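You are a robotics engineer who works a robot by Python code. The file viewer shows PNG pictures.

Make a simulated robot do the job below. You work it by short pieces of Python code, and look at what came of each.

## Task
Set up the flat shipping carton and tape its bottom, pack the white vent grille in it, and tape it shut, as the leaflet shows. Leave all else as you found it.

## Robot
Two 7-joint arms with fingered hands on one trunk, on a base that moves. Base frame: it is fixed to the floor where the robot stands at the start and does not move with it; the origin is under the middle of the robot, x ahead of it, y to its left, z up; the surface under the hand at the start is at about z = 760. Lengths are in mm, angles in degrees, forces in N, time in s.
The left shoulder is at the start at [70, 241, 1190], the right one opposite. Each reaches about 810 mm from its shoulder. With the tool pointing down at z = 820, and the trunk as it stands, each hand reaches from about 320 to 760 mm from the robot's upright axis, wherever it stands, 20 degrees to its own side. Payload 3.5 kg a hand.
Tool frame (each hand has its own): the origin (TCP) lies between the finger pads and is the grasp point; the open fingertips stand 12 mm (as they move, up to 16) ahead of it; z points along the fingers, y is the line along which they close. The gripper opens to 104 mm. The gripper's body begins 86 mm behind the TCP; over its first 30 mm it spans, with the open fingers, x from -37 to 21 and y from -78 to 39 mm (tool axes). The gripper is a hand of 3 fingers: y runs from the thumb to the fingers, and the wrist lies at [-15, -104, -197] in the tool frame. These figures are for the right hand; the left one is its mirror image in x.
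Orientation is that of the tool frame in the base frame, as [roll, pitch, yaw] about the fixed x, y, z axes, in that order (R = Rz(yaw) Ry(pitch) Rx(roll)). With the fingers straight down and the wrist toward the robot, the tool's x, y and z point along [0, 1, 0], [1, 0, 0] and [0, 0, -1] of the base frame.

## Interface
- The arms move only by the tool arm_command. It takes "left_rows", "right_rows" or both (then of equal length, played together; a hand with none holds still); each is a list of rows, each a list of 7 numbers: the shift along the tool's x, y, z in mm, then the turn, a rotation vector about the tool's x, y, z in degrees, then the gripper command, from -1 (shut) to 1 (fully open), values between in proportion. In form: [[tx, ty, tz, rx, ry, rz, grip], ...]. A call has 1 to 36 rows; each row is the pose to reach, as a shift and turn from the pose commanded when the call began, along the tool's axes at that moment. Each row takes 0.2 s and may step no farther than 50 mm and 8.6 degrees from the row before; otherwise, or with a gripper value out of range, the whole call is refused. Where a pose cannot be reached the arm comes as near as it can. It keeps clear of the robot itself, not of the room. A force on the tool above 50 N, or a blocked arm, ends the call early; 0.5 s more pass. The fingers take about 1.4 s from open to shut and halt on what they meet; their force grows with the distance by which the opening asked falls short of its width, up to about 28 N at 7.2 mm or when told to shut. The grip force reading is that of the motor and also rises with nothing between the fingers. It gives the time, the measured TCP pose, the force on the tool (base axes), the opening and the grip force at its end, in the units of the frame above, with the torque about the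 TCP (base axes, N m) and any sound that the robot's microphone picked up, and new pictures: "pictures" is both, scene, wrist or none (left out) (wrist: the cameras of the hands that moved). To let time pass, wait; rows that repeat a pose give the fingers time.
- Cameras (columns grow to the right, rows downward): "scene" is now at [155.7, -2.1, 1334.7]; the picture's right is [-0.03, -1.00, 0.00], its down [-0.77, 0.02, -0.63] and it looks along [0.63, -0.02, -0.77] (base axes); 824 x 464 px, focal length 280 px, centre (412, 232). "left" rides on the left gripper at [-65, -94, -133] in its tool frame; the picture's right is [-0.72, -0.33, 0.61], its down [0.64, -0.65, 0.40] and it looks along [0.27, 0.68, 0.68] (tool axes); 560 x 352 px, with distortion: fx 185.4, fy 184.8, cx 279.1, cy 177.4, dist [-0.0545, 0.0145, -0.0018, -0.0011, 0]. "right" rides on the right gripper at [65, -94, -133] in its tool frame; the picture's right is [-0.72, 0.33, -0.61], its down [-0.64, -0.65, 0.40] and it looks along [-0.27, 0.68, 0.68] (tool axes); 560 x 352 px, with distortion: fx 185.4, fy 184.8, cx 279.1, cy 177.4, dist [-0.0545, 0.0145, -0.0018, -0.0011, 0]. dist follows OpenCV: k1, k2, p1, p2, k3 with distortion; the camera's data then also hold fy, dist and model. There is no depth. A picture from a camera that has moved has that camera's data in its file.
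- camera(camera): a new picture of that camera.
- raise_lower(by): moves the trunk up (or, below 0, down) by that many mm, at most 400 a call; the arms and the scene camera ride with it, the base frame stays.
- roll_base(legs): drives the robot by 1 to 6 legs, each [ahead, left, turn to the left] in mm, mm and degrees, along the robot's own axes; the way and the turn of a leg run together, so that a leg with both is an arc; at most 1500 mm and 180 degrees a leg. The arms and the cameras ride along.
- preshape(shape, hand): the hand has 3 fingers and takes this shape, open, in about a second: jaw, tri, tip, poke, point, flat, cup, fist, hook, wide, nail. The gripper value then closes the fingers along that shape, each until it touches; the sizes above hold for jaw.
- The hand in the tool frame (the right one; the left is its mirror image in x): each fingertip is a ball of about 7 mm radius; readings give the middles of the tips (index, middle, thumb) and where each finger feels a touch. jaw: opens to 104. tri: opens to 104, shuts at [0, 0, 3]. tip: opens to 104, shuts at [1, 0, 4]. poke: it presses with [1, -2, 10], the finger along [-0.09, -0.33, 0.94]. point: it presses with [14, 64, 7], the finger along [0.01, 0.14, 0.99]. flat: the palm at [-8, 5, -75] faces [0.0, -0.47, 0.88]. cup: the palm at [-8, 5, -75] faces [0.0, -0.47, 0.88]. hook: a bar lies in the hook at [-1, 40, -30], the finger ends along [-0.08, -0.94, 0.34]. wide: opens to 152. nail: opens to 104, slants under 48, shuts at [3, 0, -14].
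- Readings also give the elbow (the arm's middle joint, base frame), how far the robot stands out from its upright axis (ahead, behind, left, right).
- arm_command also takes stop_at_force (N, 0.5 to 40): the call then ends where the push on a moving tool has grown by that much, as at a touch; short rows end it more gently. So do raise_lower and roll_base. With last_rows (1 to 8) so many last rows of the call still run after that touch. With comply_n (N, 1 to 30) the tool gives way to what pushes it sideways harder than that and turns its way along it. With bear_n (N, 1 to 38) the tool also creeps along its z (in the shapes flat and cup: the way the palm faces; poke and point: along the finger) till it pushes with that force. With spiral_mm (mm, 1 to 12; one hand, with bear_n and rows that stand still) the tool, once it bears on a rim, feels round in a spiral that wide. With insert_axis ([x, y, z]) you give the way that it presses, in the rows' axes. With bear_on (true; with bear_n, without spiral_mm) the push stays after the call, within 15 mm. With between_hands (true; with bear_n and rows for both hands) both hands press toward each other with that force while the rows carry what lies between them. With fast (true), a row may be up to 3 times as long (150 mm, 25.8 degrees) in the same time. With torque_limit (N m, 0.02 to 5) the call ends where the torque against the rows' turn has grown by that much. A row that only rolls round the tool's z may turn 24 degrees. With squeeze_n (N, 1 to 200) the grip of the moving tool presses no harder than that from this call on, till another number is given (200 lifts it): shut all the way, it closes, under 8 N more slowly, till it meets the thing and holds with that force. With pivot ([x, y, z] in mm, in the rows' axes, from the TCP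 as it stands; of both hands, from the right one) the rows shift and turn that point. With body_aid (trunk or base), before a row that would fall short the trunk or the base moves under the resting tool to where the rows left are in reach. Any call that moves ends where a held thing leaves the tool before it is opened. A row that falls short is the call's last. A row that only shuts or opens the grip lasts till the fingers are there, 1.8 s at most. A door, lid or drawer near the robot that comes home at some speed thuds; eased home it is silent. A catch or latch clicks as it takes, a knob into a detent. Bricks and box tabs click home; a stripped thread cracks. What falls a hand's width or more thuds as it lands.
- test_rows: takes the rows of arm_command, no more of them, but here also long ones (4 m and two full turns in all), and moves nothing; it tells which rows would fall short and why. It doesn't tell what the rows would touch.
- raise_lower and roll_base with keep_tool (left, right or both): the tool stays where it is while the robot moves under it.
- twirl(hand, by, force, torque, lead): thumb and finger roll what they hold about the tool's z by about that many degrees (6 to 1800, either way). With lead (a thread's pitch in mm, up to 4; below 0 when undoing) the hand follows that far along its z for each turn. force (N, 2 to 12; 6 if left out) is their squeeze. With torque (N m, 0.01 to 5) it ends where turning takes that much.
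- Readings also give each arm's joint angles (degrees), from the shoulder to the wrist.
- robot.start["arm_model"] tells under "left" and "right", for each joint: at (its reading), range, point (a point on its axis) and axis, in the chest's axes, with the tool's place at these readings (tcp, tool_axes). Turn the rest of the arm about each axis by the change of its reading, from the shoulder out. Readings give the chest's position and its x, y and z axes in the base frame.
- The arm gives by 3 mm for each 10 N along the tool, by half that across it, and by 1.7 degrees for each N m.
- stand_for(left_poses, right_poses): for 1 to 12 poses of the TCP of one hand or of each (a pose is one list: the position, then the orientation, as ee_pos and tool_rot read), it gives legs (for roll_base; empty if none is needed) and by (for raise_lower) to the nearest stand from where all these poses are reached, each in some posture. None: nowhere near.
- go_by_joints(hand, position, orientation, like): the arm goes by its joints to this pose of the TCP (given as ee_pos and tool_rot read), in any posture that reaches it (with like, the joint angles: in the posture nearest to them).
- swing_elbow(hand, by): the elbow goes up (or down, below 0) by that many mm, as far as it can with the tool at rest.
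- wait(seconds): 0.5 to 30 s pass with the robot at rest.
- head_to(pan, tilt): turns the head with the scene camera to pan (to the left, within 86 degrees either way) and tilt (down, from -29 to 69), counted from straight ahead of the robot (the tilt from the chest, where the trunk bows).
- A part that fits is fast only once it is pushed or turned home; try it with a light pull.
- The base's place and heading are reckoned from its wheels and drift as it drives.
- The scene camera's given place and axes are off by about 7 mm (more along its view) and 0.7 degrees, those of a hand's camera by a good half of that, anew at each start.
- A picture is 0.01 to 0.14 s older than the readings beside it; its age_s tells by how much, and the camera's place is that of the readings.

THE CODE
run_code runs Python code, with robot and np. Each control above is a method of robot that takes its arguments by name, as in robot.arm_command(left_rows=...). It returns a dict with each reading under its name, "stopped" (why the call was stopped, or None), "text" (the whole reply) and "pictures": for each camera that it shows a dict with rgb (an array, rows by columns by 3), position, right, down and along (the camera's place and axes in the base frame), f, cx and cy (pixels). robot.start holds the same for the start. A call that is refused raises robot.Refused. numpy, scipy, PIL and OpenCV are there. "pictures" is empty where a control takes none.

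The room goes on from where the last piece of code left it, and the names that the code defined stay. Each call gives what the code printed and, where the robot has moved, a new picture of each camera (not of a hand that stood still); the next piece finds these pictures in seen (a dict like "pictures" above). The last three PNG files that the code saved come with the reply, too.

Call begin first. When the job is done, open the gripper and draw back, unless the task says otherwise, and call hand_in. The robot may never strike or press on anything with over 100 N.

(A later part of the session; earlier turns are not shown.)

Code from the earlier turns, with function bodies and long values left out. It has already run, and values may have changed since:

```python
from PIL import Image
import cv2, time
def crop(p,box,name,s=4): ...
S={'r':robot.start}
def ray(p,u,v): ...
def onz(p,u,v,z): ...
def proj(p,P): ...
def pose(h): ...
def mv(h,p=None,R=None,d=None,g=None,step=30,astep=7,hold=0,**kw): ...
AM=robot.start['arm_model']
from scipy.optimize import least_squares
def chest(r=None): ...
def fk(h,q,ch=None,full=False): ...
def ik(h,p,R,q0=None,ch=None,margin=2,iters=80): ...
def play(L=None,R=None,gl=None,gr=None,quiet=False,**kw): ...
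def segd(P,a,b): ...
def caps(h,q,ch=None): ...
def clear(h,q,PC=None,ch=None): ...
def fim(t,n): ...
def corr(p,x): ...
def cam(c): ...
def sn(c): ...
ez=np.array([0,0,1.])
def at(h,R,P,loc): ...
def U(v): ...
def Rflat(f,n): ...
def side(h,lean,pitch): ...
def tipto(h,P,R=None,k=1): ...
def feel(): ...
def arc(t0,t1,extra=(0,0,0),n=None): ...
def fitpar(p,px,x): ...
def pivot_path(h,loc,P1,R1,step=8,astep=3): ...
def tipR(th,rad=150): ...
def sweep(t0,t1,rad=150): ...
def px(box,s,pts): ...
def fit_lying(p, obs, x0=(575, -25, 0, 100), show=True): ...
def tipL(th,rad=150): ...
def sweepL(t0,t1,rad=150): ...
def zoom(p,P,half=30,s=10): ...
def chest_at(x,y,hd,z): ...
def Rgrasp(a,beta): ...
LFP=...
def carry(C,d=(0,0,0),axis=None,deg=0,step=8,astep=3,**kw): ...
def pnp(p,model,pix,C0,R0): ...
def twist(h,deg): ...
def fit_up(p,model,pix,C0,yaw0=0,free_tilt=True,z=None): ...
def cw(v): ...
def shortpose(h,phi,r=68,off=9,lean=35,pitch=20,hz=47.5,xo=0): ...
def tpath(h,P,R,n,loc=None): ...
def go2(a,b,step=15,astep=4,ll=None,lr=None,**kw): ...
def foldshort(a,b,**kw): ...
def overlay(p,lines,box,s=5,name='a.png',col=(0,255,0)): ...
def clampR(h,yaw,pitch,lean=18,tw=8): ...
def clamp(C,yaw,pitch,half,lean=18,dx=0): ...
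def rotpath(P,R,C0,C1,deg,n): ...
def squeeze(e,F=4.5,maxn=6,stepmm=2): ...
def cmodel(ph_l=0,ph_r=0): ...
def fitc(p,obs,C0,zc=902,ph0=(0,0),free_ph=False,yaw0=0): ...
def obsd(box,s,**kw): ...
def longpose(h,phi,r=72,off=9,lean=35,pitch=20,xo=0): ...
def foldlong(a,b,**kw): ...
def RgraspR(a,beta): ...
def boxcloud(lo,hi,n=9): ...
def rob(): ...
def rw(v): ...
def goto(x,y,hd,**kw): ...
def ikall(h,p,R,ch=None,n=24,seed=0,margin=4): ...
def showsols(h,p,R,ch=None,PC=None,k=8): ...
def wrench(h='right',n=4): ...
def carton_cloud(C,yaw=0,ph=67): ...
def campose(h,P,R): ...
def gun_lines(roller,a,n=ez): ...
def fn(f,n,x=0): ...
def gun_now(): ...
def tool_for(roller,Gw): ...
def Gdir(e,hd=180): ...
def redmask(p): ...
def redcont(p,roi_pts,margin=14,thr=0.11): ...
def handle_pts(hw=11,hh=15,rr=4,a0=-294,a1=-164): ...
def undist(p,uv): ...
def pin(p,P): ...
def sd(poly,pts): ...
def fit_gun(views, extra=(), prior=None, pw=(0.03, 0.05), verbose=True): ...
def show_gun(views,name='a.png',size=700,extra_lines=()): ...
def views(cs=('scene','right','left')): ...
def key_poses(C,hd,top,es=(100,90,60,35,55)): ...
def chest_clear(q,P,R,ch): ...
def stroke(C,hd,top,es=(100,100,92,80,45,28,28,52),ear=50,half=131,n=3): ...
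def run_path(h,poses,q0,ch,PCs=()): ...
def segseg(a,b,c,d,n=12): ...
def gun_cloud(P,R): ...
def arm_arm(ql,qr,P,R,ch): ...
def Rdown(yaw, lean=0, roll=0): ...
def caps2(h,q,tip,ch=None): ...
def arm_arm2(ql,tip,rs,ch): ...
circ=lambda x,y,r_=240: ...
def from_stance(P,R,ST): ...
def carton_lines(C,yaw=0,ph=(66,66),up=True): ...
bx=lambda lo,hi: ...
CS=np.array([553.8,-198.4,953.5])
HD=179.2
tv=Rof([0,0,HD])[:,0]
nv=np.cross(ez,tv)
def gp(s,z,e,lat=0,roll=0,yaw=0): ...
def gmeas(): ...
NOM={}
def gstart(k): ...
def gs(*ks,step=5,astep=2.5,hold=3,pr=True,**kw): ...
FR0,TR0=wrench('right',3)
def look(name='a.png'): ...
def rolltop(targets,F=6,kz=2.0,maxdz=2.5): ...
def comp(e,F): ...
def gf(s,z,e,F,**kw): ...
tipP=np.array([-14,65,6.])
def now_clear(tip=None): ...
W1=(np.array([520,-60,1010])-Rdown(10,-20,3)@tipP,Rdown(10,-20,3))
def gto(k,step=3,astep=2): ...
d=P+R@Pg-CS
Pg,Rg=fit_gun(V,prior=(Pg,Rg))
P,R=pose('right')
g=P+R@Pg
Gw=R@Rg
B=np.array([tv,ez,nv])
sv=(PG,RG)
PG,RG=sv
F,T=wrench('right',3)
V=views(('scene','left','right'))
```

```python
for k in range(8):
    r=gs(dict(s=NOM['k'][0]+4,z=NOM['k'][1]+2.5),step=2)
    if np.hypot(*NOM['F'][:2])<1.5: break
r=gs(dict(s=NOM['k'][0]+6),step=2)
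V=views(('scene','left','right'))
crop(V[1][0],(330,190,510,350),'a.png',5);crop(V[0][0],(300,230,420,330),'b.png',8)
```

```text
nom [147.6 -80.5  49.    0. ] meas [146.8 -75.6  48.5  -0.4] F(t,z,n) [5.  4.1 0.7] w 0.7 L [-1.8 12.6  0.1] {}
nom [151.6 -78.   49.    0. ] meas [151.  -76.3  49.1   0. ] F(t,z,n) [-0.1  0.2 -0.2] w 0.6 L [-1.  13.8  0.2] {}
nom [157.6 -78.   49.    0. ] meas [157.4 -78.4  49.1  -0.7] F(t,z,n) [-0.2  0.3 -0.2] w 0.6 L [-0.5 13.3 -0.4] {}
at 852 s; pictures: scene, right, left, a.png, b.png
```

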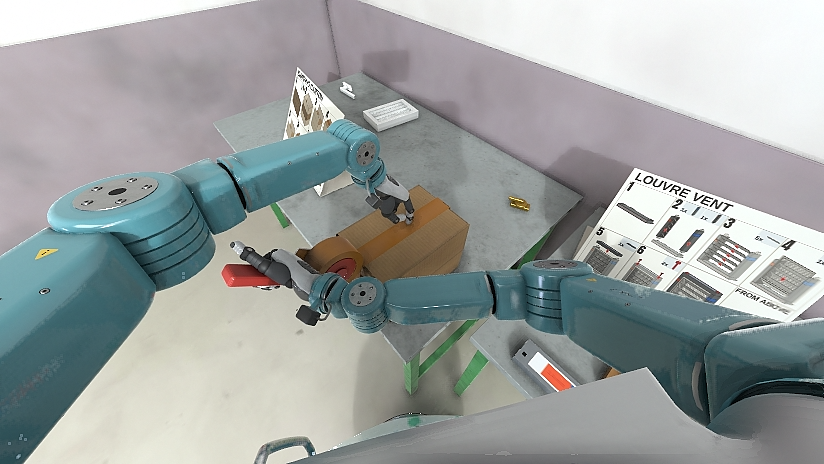

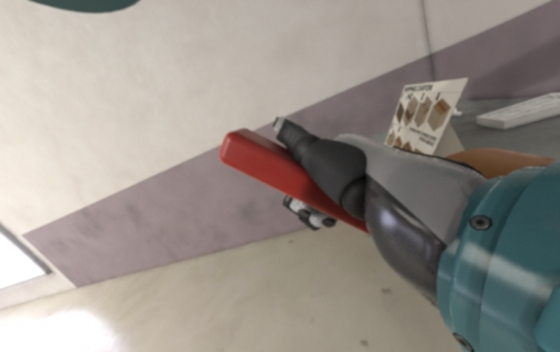

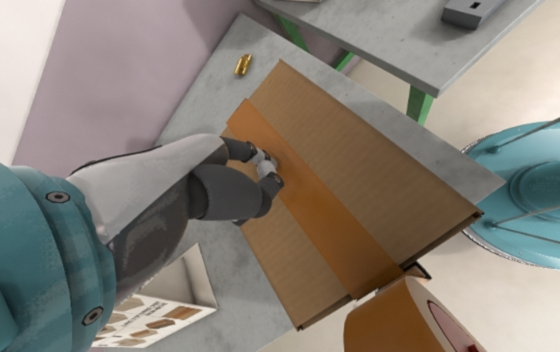

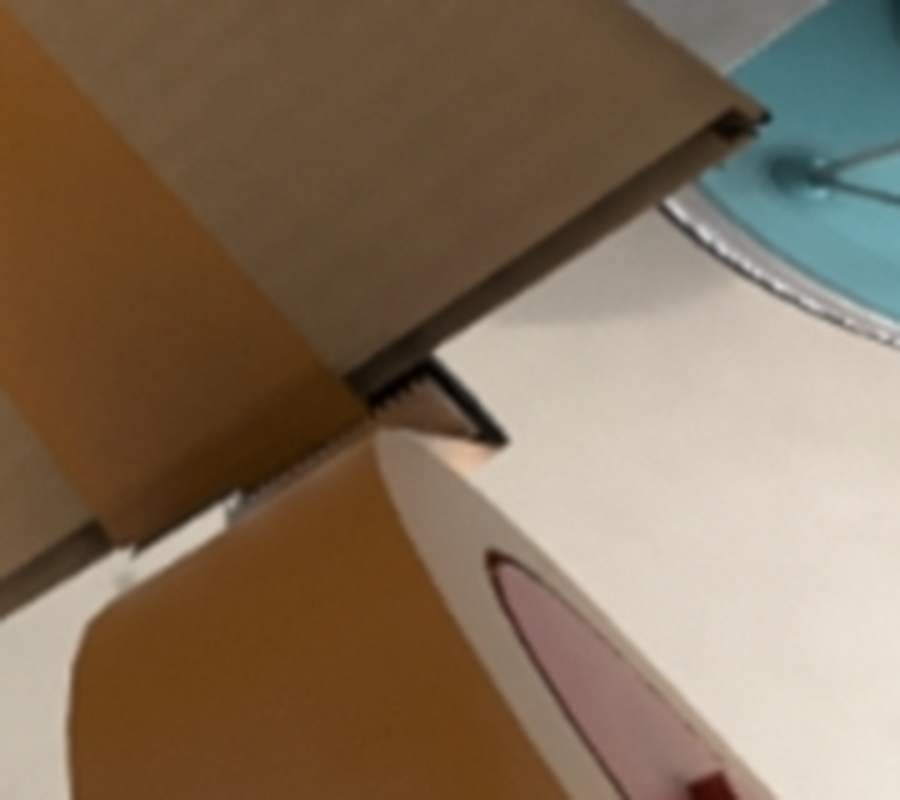

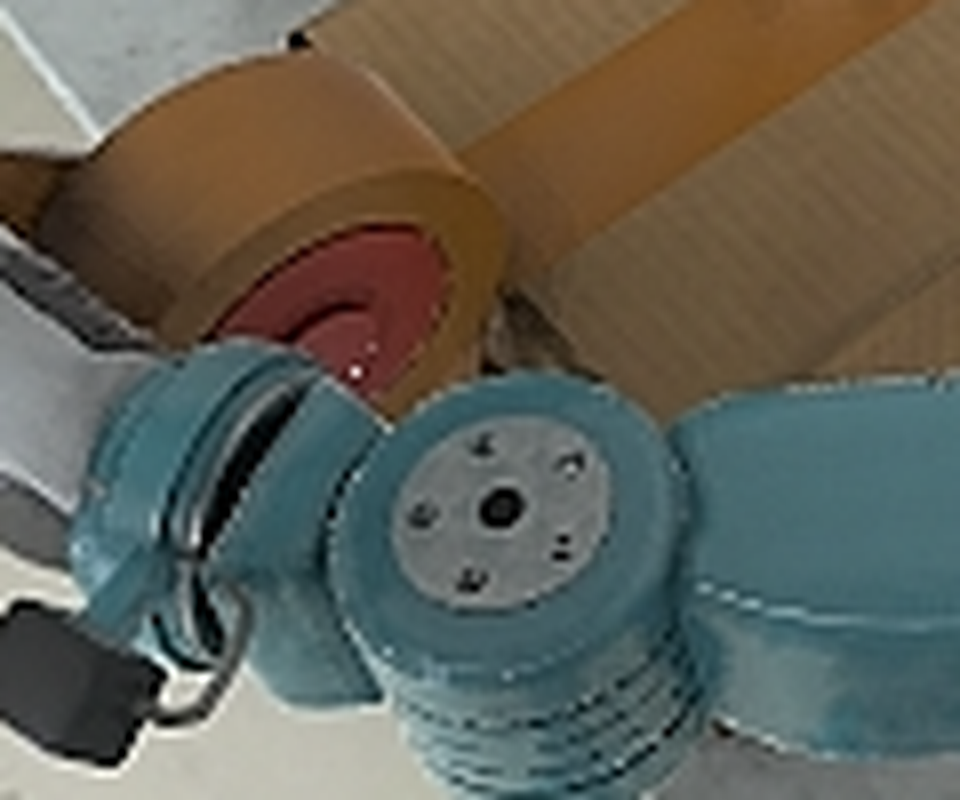

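```python
PG,RG=fit_gun(V,prior=(Pg,Rg));print(gmeas().round(1))
CT=boxcloud([424,-292,760],[688,-106,954],9);TB=boxcloud([398,-380,755],[700,200,760],9)
rs=[(0,caps('right',S['r']['right_joint angles']),gun_cloud(*pose('right')))];ch=chest()
tgt=np.array([412,-198,880.]);rng=np.random.default_rng(2);out=[];q0=np.array(S['r']['left_joint angles'])
for it in range(900):
    q=np.array([rng.uniform(40,95),rng.uniform(0,45),rng.uniform(-120,-60),rng.uniform(20,100),rng.uniform(20,150),rng.uniform(-100,-10),rng.uniform(-130,20)])
    for it2 in range(1):
        P,R=fk('left',q,ch);c=campose('left',P,R);d=tgt-c['position'];dist=np.linalg.norm(d)
        if dist>330 or d@c['along']<0.6*dist: continue
        uv=proj(c,tgt)[0]
        if not(330<uv[0]<530 and 25<uv[1]<330): continue
        if c['position'][0]>405 or c['position'][1]<-130: continue
        cl2=min(arm_arm2(q,tipP,rs,ch),clear('left',q,np.r_[CT,TB,LFP],ch))
        if cl2[0]>25: out.append((round(-d[1]/dist,2),round(dist),c['position'].round(),uv.round(),q.round(),cl2))
out.sort(key=lambda a:-a[0])
for a in out[:8]: print(a)
```

```text
gun shift(a,u,n) [-0.1  3.7  2.5] rot [2.1 0.7 5.8] roller moved (gun axes) [ 1.8 25.7 -0.9] npts [152, 28, 251]
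[154.  -78.4  48.6  -3.7]
(np.float64(0.63), 283, array([ 306.,  -18., 1072.]), array([435., 245.]), array([  75.,   21., -117.,   31.,  144.,  -54.,   11.]), (79, 'fore-gun', 0))
(np.float64(0.48), 325, array([ 248.,  -41., 1113.]), array([383.,  61.]), array([  77.,   20., -104.,   25.,  117.,  -82.,  -23.]), (96, 'fore-gun', 0))
(np.float64(0.44), 259, array([ 302.,  -85., 1086.]), array([344., 276.]), array([ 57.,  26., -71.,  47., 129., -49., -15.]), (30, 'fing'))
(np.float64(0.41), 281, array([ 384.,  -84., 1136.]), array([351., 104.]), array([  91.,    7., -107.,   57.,  124.,  -58., -127.]), (29, 'fing'))
(np.float64(0.37), 239, array([ 377., -109., 1100.]), array([474., 290.]), array([  83.,   21., -112.,   57.,  108.,  -27.,   13.]), (34, 'thumb'))
(np.float64(0.37), 200, array([ 257., -124.,  981.]), array([440.,  33.]), array([ 51.,  30., -71.,  55.,  85., -42., -17.]), (51, 'cam-palm', 0))
(np.float64(0.36), 302, array([ 282.,  -88., 1130.]), array([466., 194.]), array([  74.,   29.,  -76.,   70.,  136.,  -67., -119.]), (42, 'thumb-gun', 0))
(np.float64(0.32), 303, array([ 255., -103., 1121.]), array([370.,  57.]), array([  92.,   41., -107.,   99.,   95.,  -17.,  -91.]), (40, 'fing-gun', 0))
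at 852 s; pictures: none, as the robot has not moved
```

```python
def view_q(h,cpos,tgt,q0,uv0=(420,170),PC=None,rs=None,ch=None,cmin=35,tip=None):
    rg_=np.array(AM[h]['range'])
    def f(q):
        P,R=fk(h,q,ch);c=campose(h,P,R);d=U(np.array(tgt)-c['position']);want=ray(c,*uv0)[1]
        out=[(c['position']-cpos)*0.3,(d-want)*150,(q-q0)*0.08]
        if PC is not None: out.append([max(0,cmin-float(segd(PC,a,b)-r))*2 for n,a,b,r in caps2(h,q,tipP if tip is None else tip,ch)])
        return np.concatenate(out)
    s=least_squares(f,np.clip(q0,rg_[:,0]+9,rg_[:,1]-9),bounds=(rg_[:,0]+8,rg_[:,1]-8),diff_step=1e-3);return s.x
PCall=np.r_[CT,TB,LFP,rs[0][2]]
qv=view_q('left',np.array([385,-50,1010.]),tgt,np.array([75,21,-110,40,130,-50,10.]),PC=PCall,ch=ch)
P,R,J,_=fk('left',qv,ch,True);c=campose('left',P,R);print(qv.round(),c['position'].round(),proj(c,tgt).round(),'tcp',P.round(),'tip',(P+R@tipP).round(),'wr',J[5].round(),'el',J[3].round(),arm_arm2(qv,tipP,rs,ch),clear('left',qv,PCall,ch))
qa=ik('left',*W1,q0,ch)[0]
for t in np.linspace(0,1,6):
    q=qa+(qv-qa)*t;print(q.round(),arm_arm2(q,tipP,rs,ch),clear('left',q,np.r_[CT,TB,LFP],ch))
```

```text
[  77.   14. -118.   39.  128.  -89.   69.] [ 372.  -57. 1023.] [[420. 171.]] tcp [ 292. -176.  922.] tip [ 276. -162.  859.] wr [ 296.  -22. 1084.] el [ 123. -190. 1226.] (35, 'fore-gun', 0) (-2, 'thumb')
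[ 87.   2. -91.  37.  89. -67. -17.] (99, 'thumb-gun', 0) (69, 'fing')
[ 85.   4. -97.  38.  97. -72.   0.] (65, 'thumb-gun', 0) (31, 'fing')
[  83.    7. -102.   38.  105.  -76.   18.] (48, 'thumb-gun', 0) (7, 'fing')
[  81.    9. -107.   38.  113.  -80.   35.] (36, 'thumb-gun', 0) (36, 'fing')
[  79.   12. -113.   39.  120.  -85.   52.] (21, 'thumb-gun', 0) (75, 'palm')
[  77.   14. -118.   39.  128.  -89.   69.] (35, 'fore-gun', 0) (75, 'cam')
at 852 s; pictures: none, as the robot has not moved
```

```python
wall=boxcloud([100,-165,760],[420,-165,1100],8)
PCw=np.r_[PCall,wall]
best=[]
for uv0 in ((420,60),(480,100),(500,180),(470,260),(400,280)):
    qv=view_q('left',np.array([375,-50,1030.]),tgt,np.array([80,18,-105,40,115,-50,0.]),uv0,PC=np.r_[PCall,boxcloud([200,-175,760],[420,-175,1050],8)],ch=ch)
    P,R,J,_=fk('left',qv,ch,True);c=campose('left',P,R);print(uv0,qv.round(),c['position'].round(),proj(c,tgt).round(),'tip',(P+R@tipP).round(),arm_arm2(qv,tipP,rs,ch),clear('left',qv,np.r_[CT,TB,LFP],ch));best.append(qv)
```

```text
(420, 60) [  76.   11. -115.   28.  117.  -93.   25.] [ 351.  -82. 1058.] [[424.  64.]] tip [ 262. -130.  866.] (35, 'fore-gun', 0) (104, 'cam')
(480, 100) [  76.   10. -115.   27.  110.  -80.   21.] [ 353.  -75. 1049.] [[483. 103.]] tip [285. -68. 843.] (35, 'fore-gun', 0) (97, 'cam')
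(500, 180) [  75.   12. -113.   30.  110.  -67.   27.] [ 361.  -64. 1041.] [[502. 182.]] tip [322. -35. 829.] (35, 'fore-gun', 0) (90, 'cam')
(470, 260) [  74.   15. -111.   35.  112.  -57.   37.] [ 368.  -53. 1036.] [[471. 260.]] tip [354. -23. 821.] (35, 'fore-gun', 0) (71, 'fing')
(400, 280) [  72.   18. -110.   41.  119.  -51.   48.] [ 369.  -50. 1035.] [[400. 280.]] tip [376. -47. 817.] (35, 'fore-gun', 0) (58, 'thumb')
at 852 s; pictures: none, as the robot has not moved
```

```python
def jpath(h,q1,dq=4,q0=None):
    q0=np.array(S['r'][h+'_joint angles'] if q0 is None else q0,float);n=max(1,int(np.ceil(np.abs(np.array(q1)-q0).max()/dq)))
    P0,R0=pose(h);Pm,Rm=fk(h,S['r'][h+'_joint angles']);out=[]
    for k in range(1,n+1):
        P,R=fk(h,q0+(np.array(q1)-q0)*k/n);out.append((P+(P0-Pm),R0@Rm.T@R))
    return out
r=mv('left',d=[0,0,12],step=3,quiet=True);r=mv('left',d=[0,0,30],step=10,quiet=True)
r=mv('left',*W1,step=20,quiet=True);print(now_clear())
r=mv('left',d=[-90,70,0],step=20,quiet=True);print(now_clear(),r['left_joint angles'])
qv=np.array([77,15,-111,35,112,-57,37.]);pl=jpath('left',qv,4)
for i in range(0,len(pl),4):
    r=play(L=pl[i:i+4],quiet=True);c=now_clear();c2=clear('left',r['left_joint angles'],np.r_[CT,TB,LFP]);print(np.round(r['left_joint angles']),c,c2)
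    if r['stopped'] or min(c[0],c2[0])<25: break
p=cam('left');uv=proj(p,tgt)[0];bx_=(int(uv[0]-70),int(uv[1]-80),int(uv[0]+70),int(uv[1]+60));crop(p,bx_,'a.png',7);print(bx_)
```

```text
OFF left [-3.1 -0.1 -7.8] 2.0
L [513.5, -171.1, 985.2] [-160.1, -3.0, 86.1] F [0.8, -0.1, 0.4] T [0.0, -0.03, -0.04] w 95.9 gf 0.1 q [82, -3, -95, 50, 84, -62, -11]
   right_touch : [[6.9, -11.6, -53.7], [-8.9, -11.3, -59.9], [20.6, -6.5, -72.9]]
(98, 'thumb-gun', 0)
(121, 'fore-gun', 0) [84.9, 14.1, -83.8, 38.8, 87.5, -70.3, -28.7]
[ 82.  14. -87.  38.  90. -68. -13.] (100, 'fore-gun', 0) (106, 'fing')
[ 78.  14. -87.  36.  90. -67.   2.] (78, 'fore-gun', 0) (101, 'fing')
[ 75.  15. -86.  37.  89. -66.  19.] (59, 'fore-gun', 0) (88, 'thumb')
[ 72.  16. -89.  36.  92. -64.  35.] (46, 'fore-gun', 0) (81, 'thumb')
[ 71.  16. -89.  34.  92. -64.  38.] (40, 'fore-gun', 0) (78, 'thumb')
(381, 194, 521, 334)
at 864 s; pictures: scene, left, a.png
```

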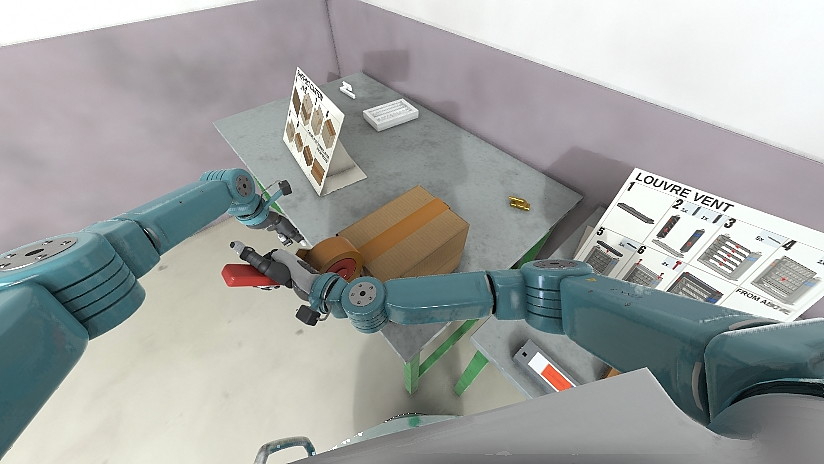

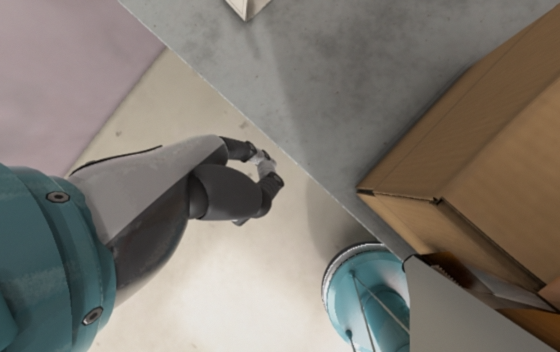

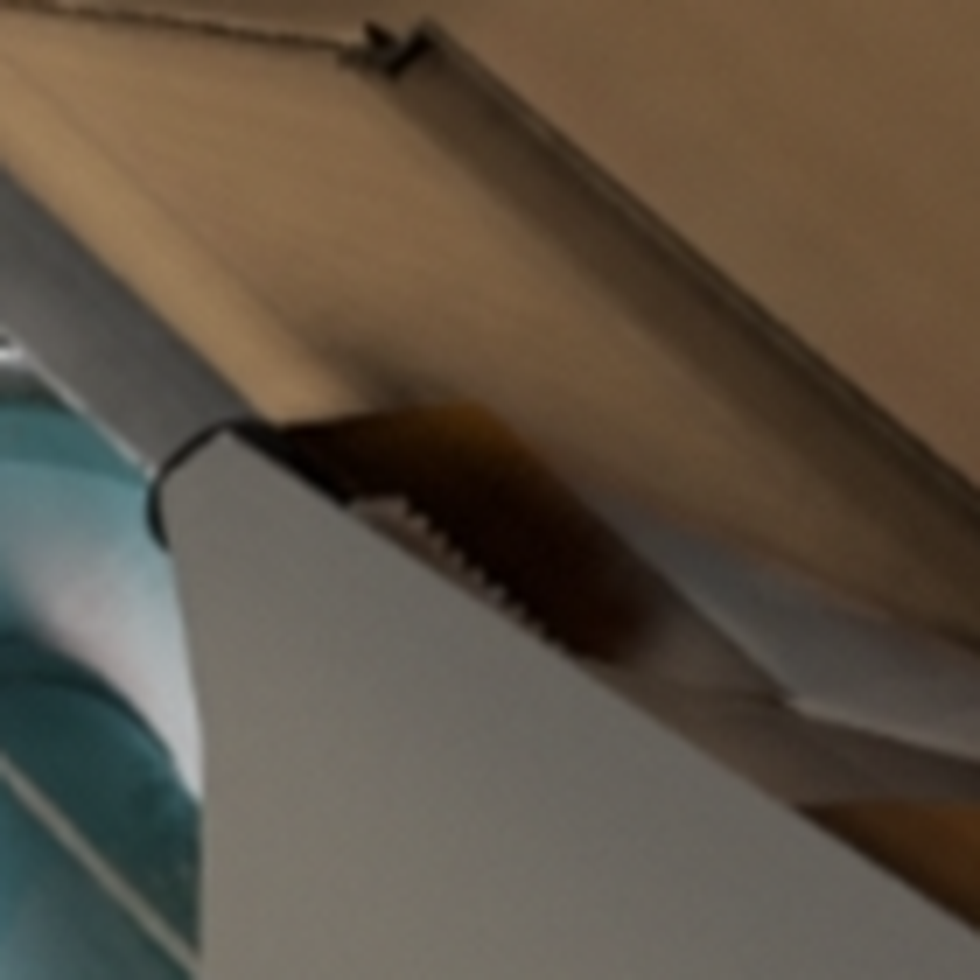

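```python
def onplane(p,uv,P0,n):
    o,d=ray(p,*uv);return o+d*((np.array(P0)-o)@n)/(d@n)
B=np.array([tv,ez,nv]);pSide=p
for nm,uv in zip(('span start','tape edge','tape edge2','crease','top corner'),px(bx_[:2],7,[(475,402),(600,490),(980,655),(130,170),(430,25)])):
    print(nm,(B@(onplane(p,uv,CS+130*tv,tv)-CS)).round(1))
g,Gw=gun_now();print('roller',(B@(g-CS)).round(1),'blade',(B@(g+Gw@[-10.6,28.5,0]-CS)).round(1))
L=gun_lines(g,Gw[:,0],Gw[:,2])
im=overlay(p,[L[1],L[3],L[-1]]+[[CS+130*tv+z*ez-24*nv,CS+130*tv+z*ez+24*nv] for z in (0,-25,-50,-75,-98)],(380,190,560,352),6,None)
im=np.clip(255*(im/255.)**0.6,0,255).astype(np.uint8);Image.fromarray(im).save('a.png')
im=cv2.resize(np.asarray(p['rgb'],np.uint8)[190:352,380:560],None,fx=6,fy=6,interpolation=cv2.INTER_CUBIC);Image.fromarray(np.clip(255*(im/255.)**0.6,0,255).astype(np.uint8)).save('b.png')
```

```text
span start [130.  -65.8 -21.2]
tape edge [130.  -55.5 -11.9]
tape edge2 [130.  -12.9 -18.7]
crease [ 130.  -111.1  -51.1]
top corner [130.    6.7 -97.8]
roller [154.6 -78.   -3.9] blade [140.2 -51.3  -2.7]
at 864 s; pictures: a.png, b.png
```

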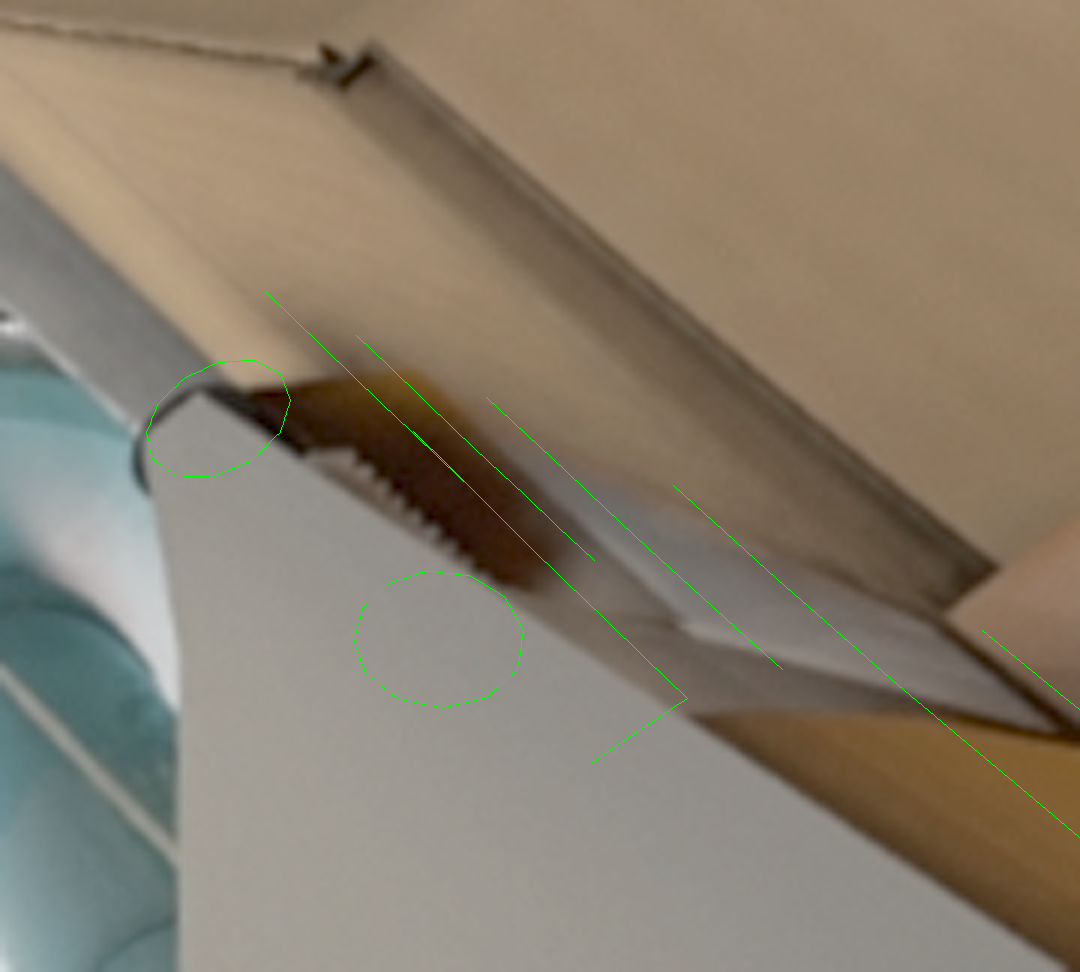

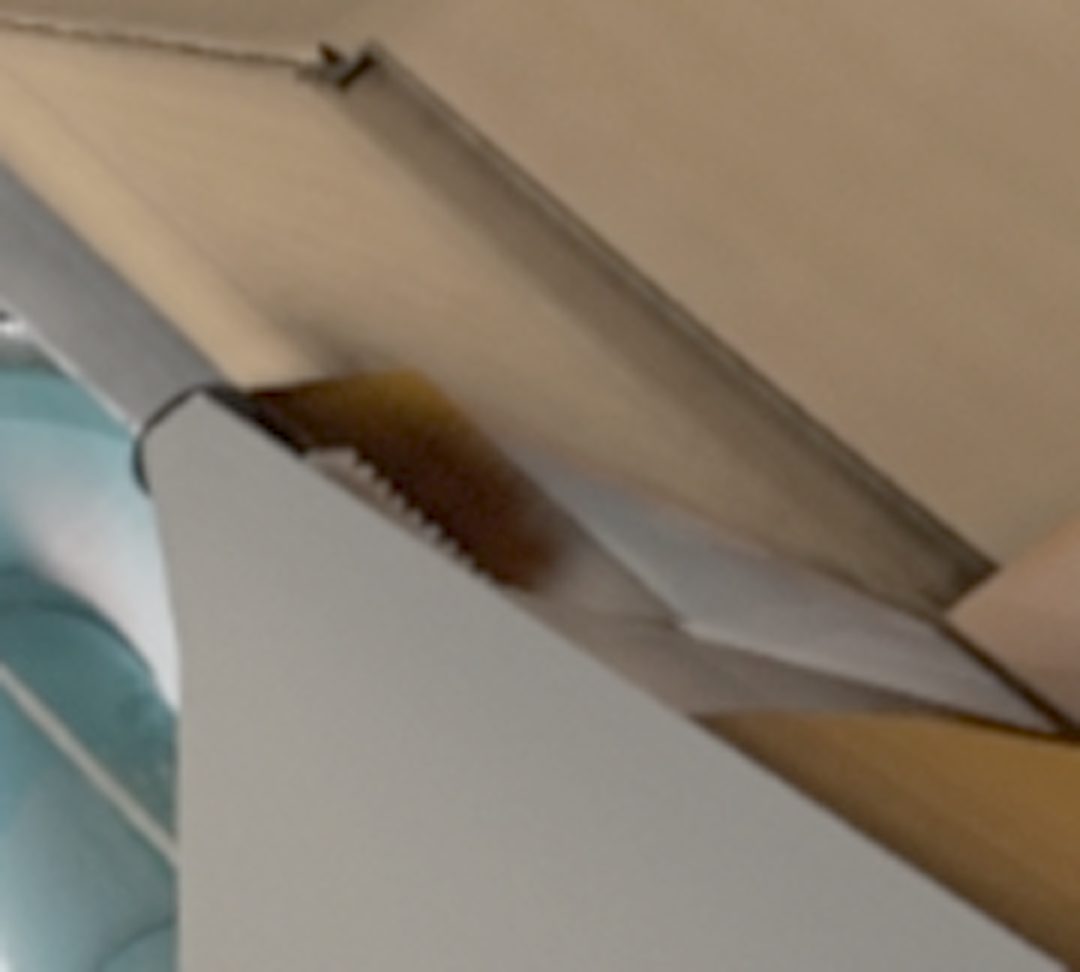

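```python
V=[(cam('scene'),*pose('right')),(pSide,*pose('right')),(cam('right'),*pose('right'))]
b=obsd((380,190),6,p=(335,450),r=(205,450))
PG,RG=fit_gun(V,extra=[(1,[-10.6,28.5,-24],np.array(b['p'])),(1,[0,0,-25],np.array(b['r']))])
g,Gw=gun_now();print('roller',(B@(g-CS)).round(1),'blade',(B@(g+Gw@[-10.6,28.5,0]-CS)).round(1),'roll',(B@(g+Gw@[-106.3,59.9,0]-CS)).round(1),gmeas().round(1));print(B@Gw)
show_gun(V,'a.png',600)
# carton from the scene picture
ps_=V[0][0];crop(ps_,(320,170,490,300),'b.png',7)
for nm,uv in zip(('top corner','low corner'),px((380,190),6,[(372,48),(0,20)])): print(nm,(B@(onz(pSide,*uv,953.5)-CS)).round(1))
crop(pSide,(340,160,480,240),'c.png',8)
```

```text
gun shift(a,u,n) [ 2.2 -1.8  1.8] rot [-13.3   0.2  -0.8] roller moved (gun axes) [ 1.8 -4.1  8.3] npts [157, 0, 251]
roller [156.6 -82.4   4.2] blade [142.3 -56.1  -1.2] roll [181.3  36.7  -5. ] [156.6 -82.4  49.4   4.2]
[[-0.65 -0.74 -0.17]
 [-0.76  0.64  0.11]
 [-0.03 -0.2   0.98]]
crop (213, 180) scale 3.704
crop (378, 170) scale 3.297
crop (210, 2) scale 1.714
top corner [127.5   0.  -94.2]
low corner [ 149.9    0.  -120.4]
at 864 s; pictures: a.png, b.png, c.png
```

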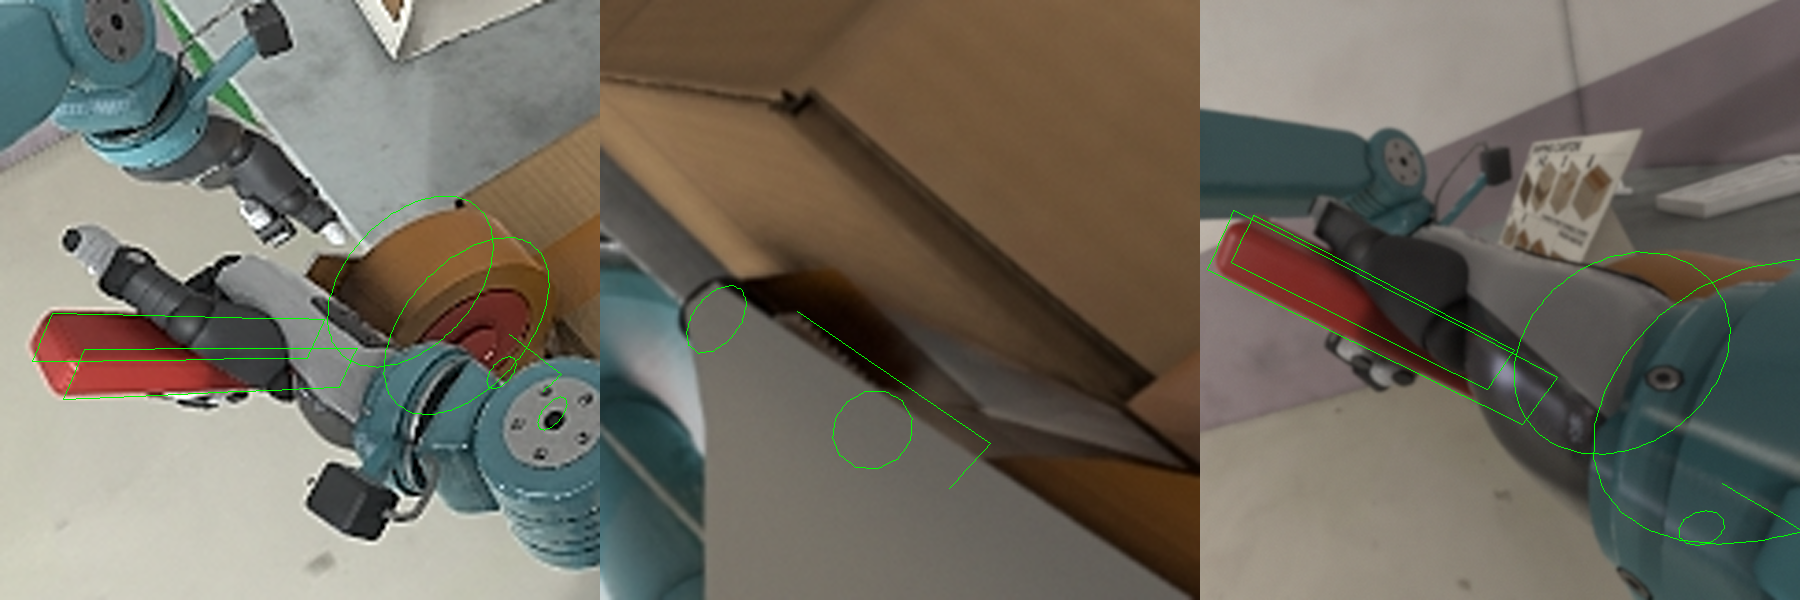

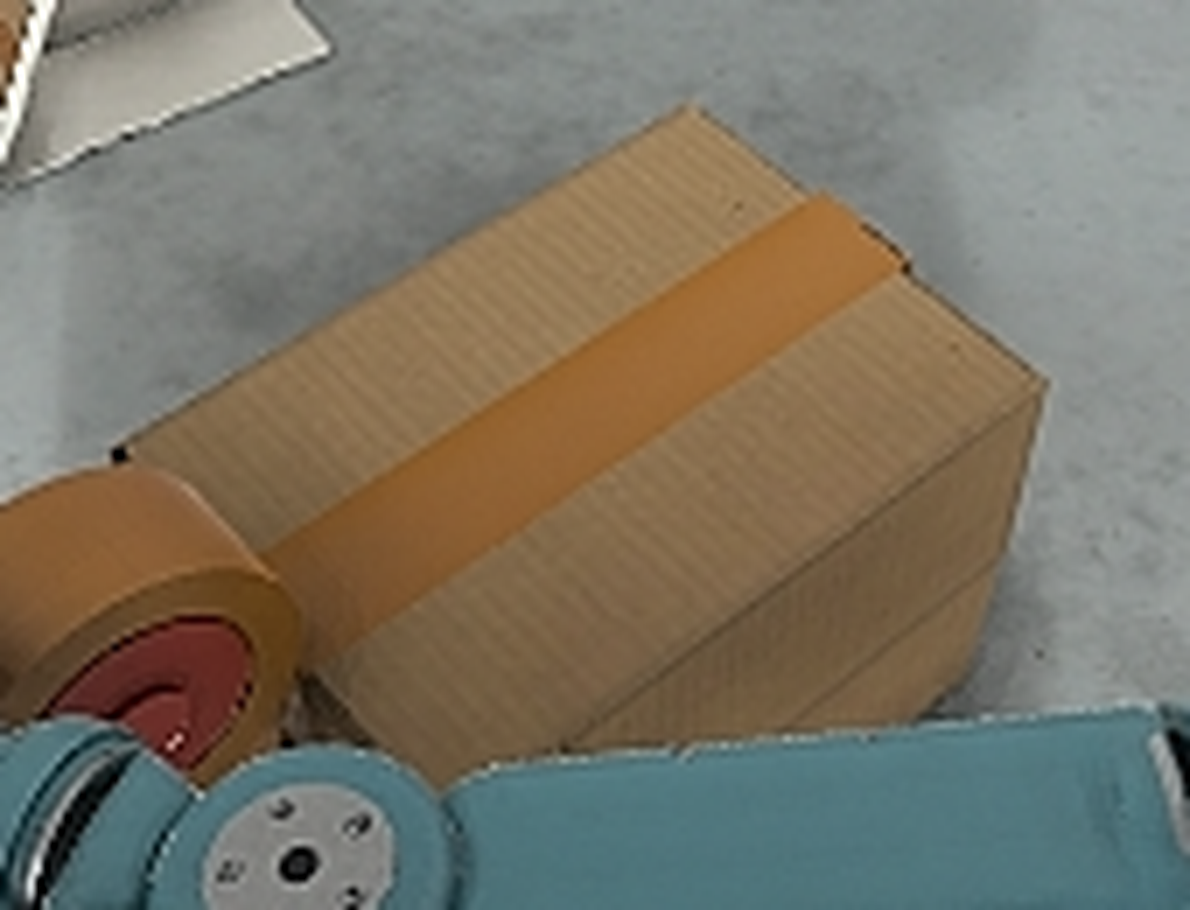

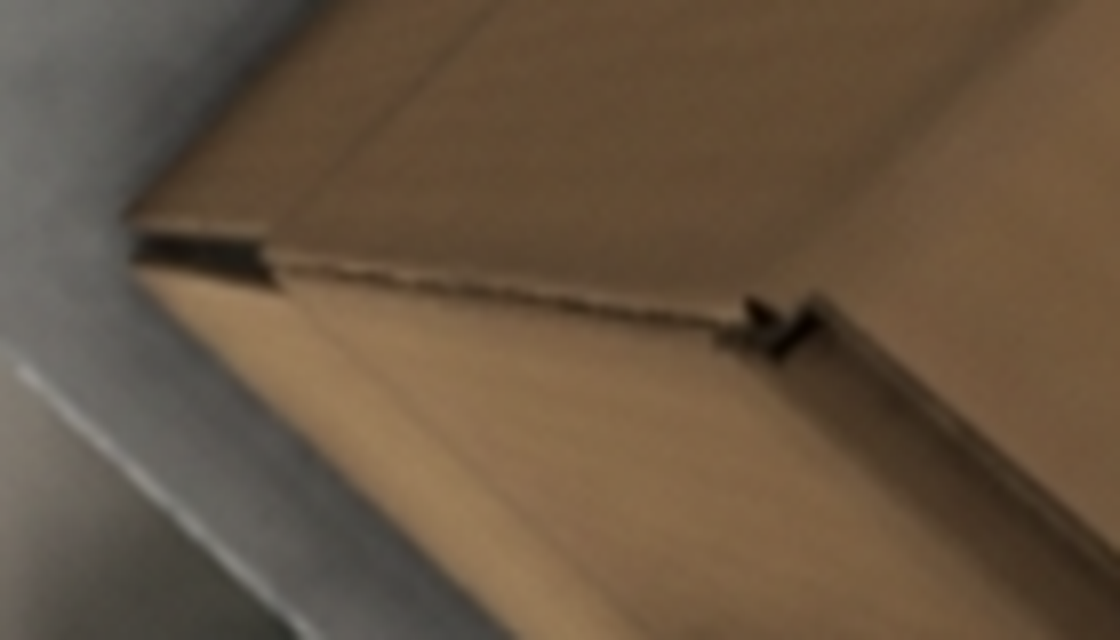

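```python
crop(pSide,(392,240,482,310),'a.png',14)
im=np.asarray(Image.open('a.png'));Image.fromarray(np.clip(255*(im/255.)**0.55,0,255).astype(np.uint8)).save('a.png')
for lat in (-24,-20):
  print('lat',lat)
  for nm,uv in zip(('tooth','tooth base','plate c1','plate c2','roller left','span start','span at roller'),px((380,190),6,[(345,450),(305,458),(200,392),(145,455),(135,450),(410,370),(250,392)])):
    print('  ',nm,(B@(onplane(pSide,uv,CS+lat*nv,nv)-CS)).round(1))
for nm,uv,z in zip(('wall top','crease','foot'),px((340,160),8,[(775,362),(280,292),(135,272)]),(950,855,760.5)): print(nm,(B@(onz(pSide,*uv,z)-CS)).round(1))
```

```text
lat -24
   tooth [146.7 -59.3 -24. ]
   tooth base [151.  -63.2 -24. ]
   plate c1 [151.7 -90.  -24. ]
   plate c2 [166.1 -87.5 -24. ]
   roller left [166.6 -90.2 -24. ]
   span start [131.4 -62.3 -24. ]
   span at roller [147.  -81.6 -24. ]
lat -20
   tooth [145.8 -64.6 -20. ]
   tooth base [150.2 -68.6 -20. ]
   plate c1 [151.  -96.2 -20. ]
   plate c2 [165.8 -93.6 -20. ]
   roller left [166.3 -96.4 -20. ]
   span start [130.  -67.7 -20. ]
   span at roller [146.1 -87.6 -20. ]
wall top [131.1  -3.5 -91.4]
crease [134.  -98.5 -91.7]
foot [ 132.4 -193.   -85.9]
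at 864 s; pictures: a.png
```

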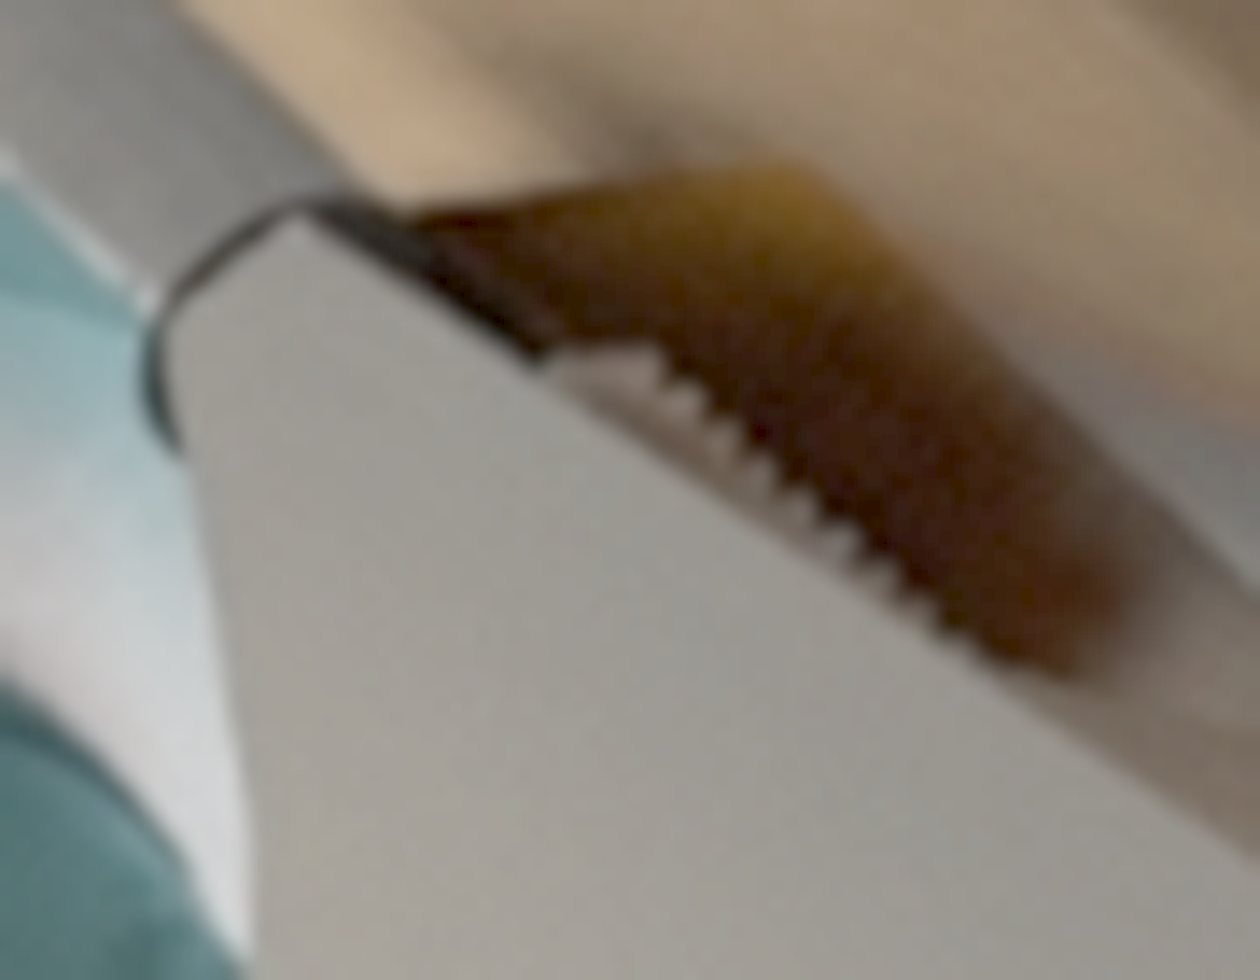

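```python
P,R=pose('right');PG=R.T@(CS+158*tv-84*ez+0*nv-P);RG=R.T@Gdir(49,HD)
P0,R0=NOM['pose'];d=P0+R0@PG-CS;print('nominal under new model',(B@d).round(1))
def side_look(name='a.png',bx=(372,222,492,322),s=8):
    p=cam('left');im=cv2.resize(np.asarray(p['rgb'],np.uint8)[bx[1]:bx[3],bx[0]:bx[2]],None,fx=s,fy=s,interpolation=cv2.INTER_CUBIC)
    im=np.clip(255*(im/255.)**0.6,0,255).astype(np.uint8)
    if name: Image.fromarray(im).save(name)
    return p,im
gto((155,-90,45,0));ims=[side_look(None,s=5)[1]]
for k in ((151,-96,43),(148,-99,42.5)):
    r=gs(k,step=2,astep=1);ims.append(side_look(None,s=5)[1])
    if np.hypot(*NOM['F'][:2])>1.5: break
Image.fromarray(np.hstack(ims)).save('a.png');print(now_clear())
```

```text
nominal under new model [157.6 -84.    1.1]
nom [155. -90.  45.   0.] meas [155.7 -90.3  45.4  -2.7] F(t,z,n) [ 0.   0.2 -0.1] w 0.6 L [ 0.1 -0.1  0.1] {}
nom [151. -96.  43.   0.] meas [151.5 -96.4  43.4  -2.7] F(t,z,n) [-0.1  0.3 -0.4] w 0.6 L [-0.2  0.3 -0.2] {}
nom [148.  -99.   42.5   0. ] meas [147.  -98.7  42.8  -2. ] F(t,z,n) [ 0.1  0.1 -0.3] w 0.6 L [ 0.1 -0.1  0.2] {}
(61, 'fore-gun', 0)
at 869 s; pictures: scene, right, a.png
```

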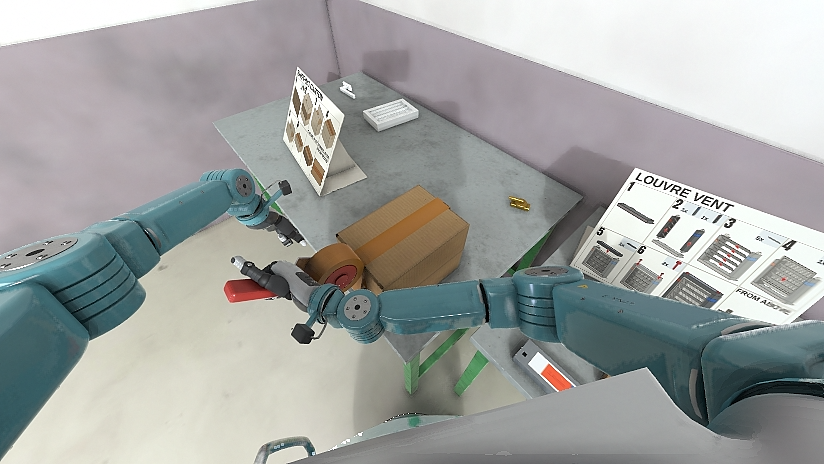

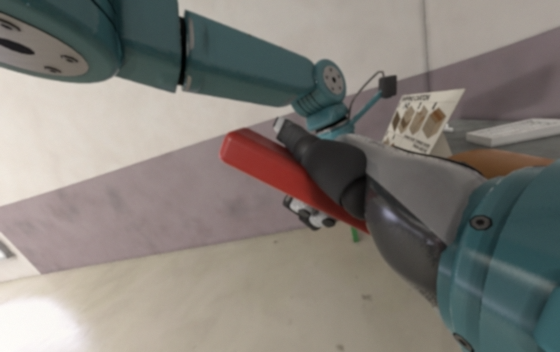

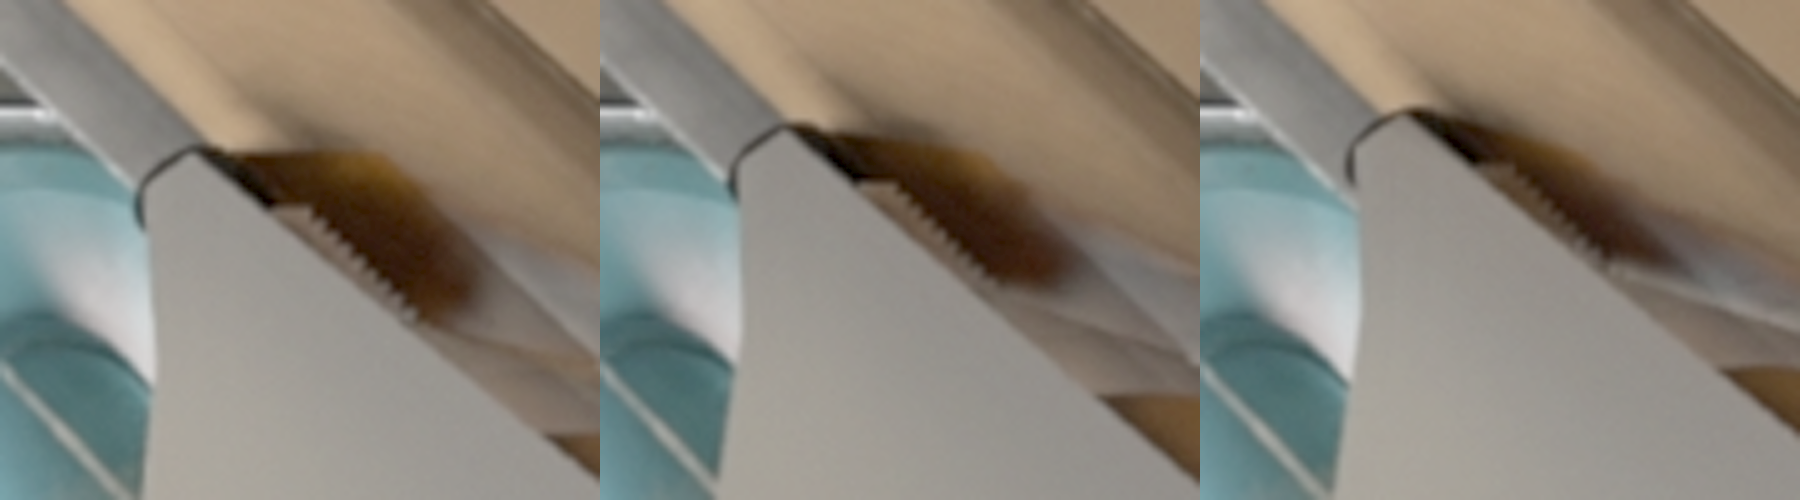

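```python
ims=[]
for k in ((146,-96,43),(144.5,-94,44),(143.5,-93,45)):
    r=gs(k,step=1.5,astep=1);ims.append(side_look(None,bx=(372,222,560,352),s=3.2)[1])
    if np.hypot(*NOM['F'][:2])>1.5: break
Image.fromarray(np.hstack(ims)).save('a.png');side_look('b.png');
```

```text
nom [146. -96.  43.   0.] meas [146.8 -97.7  43.4  -2.1] F(t,z,n) [-0.1 -0.1  0.1] w 0.6 L [-0.3  0.1  0.1] {}
nom [144.5 -94.   44.    0. ] meas [144.4 -93.3  44.3  -3. ] F(t,z,n) [-0.1  0.4 -0. ] w 0.6 L [ 0.4 -0.2 -0.5] {}
nom [143.5 -93.   45.    0. ] meas [143.1 -93.9  45.3  -1.7] F(t,z,n) [ 0.5  0.4 -0.2] w 0.6 L [-0.1  0.1 -0.1] {}
at 872 s; pictures: scene, right, a.png, b.png
```

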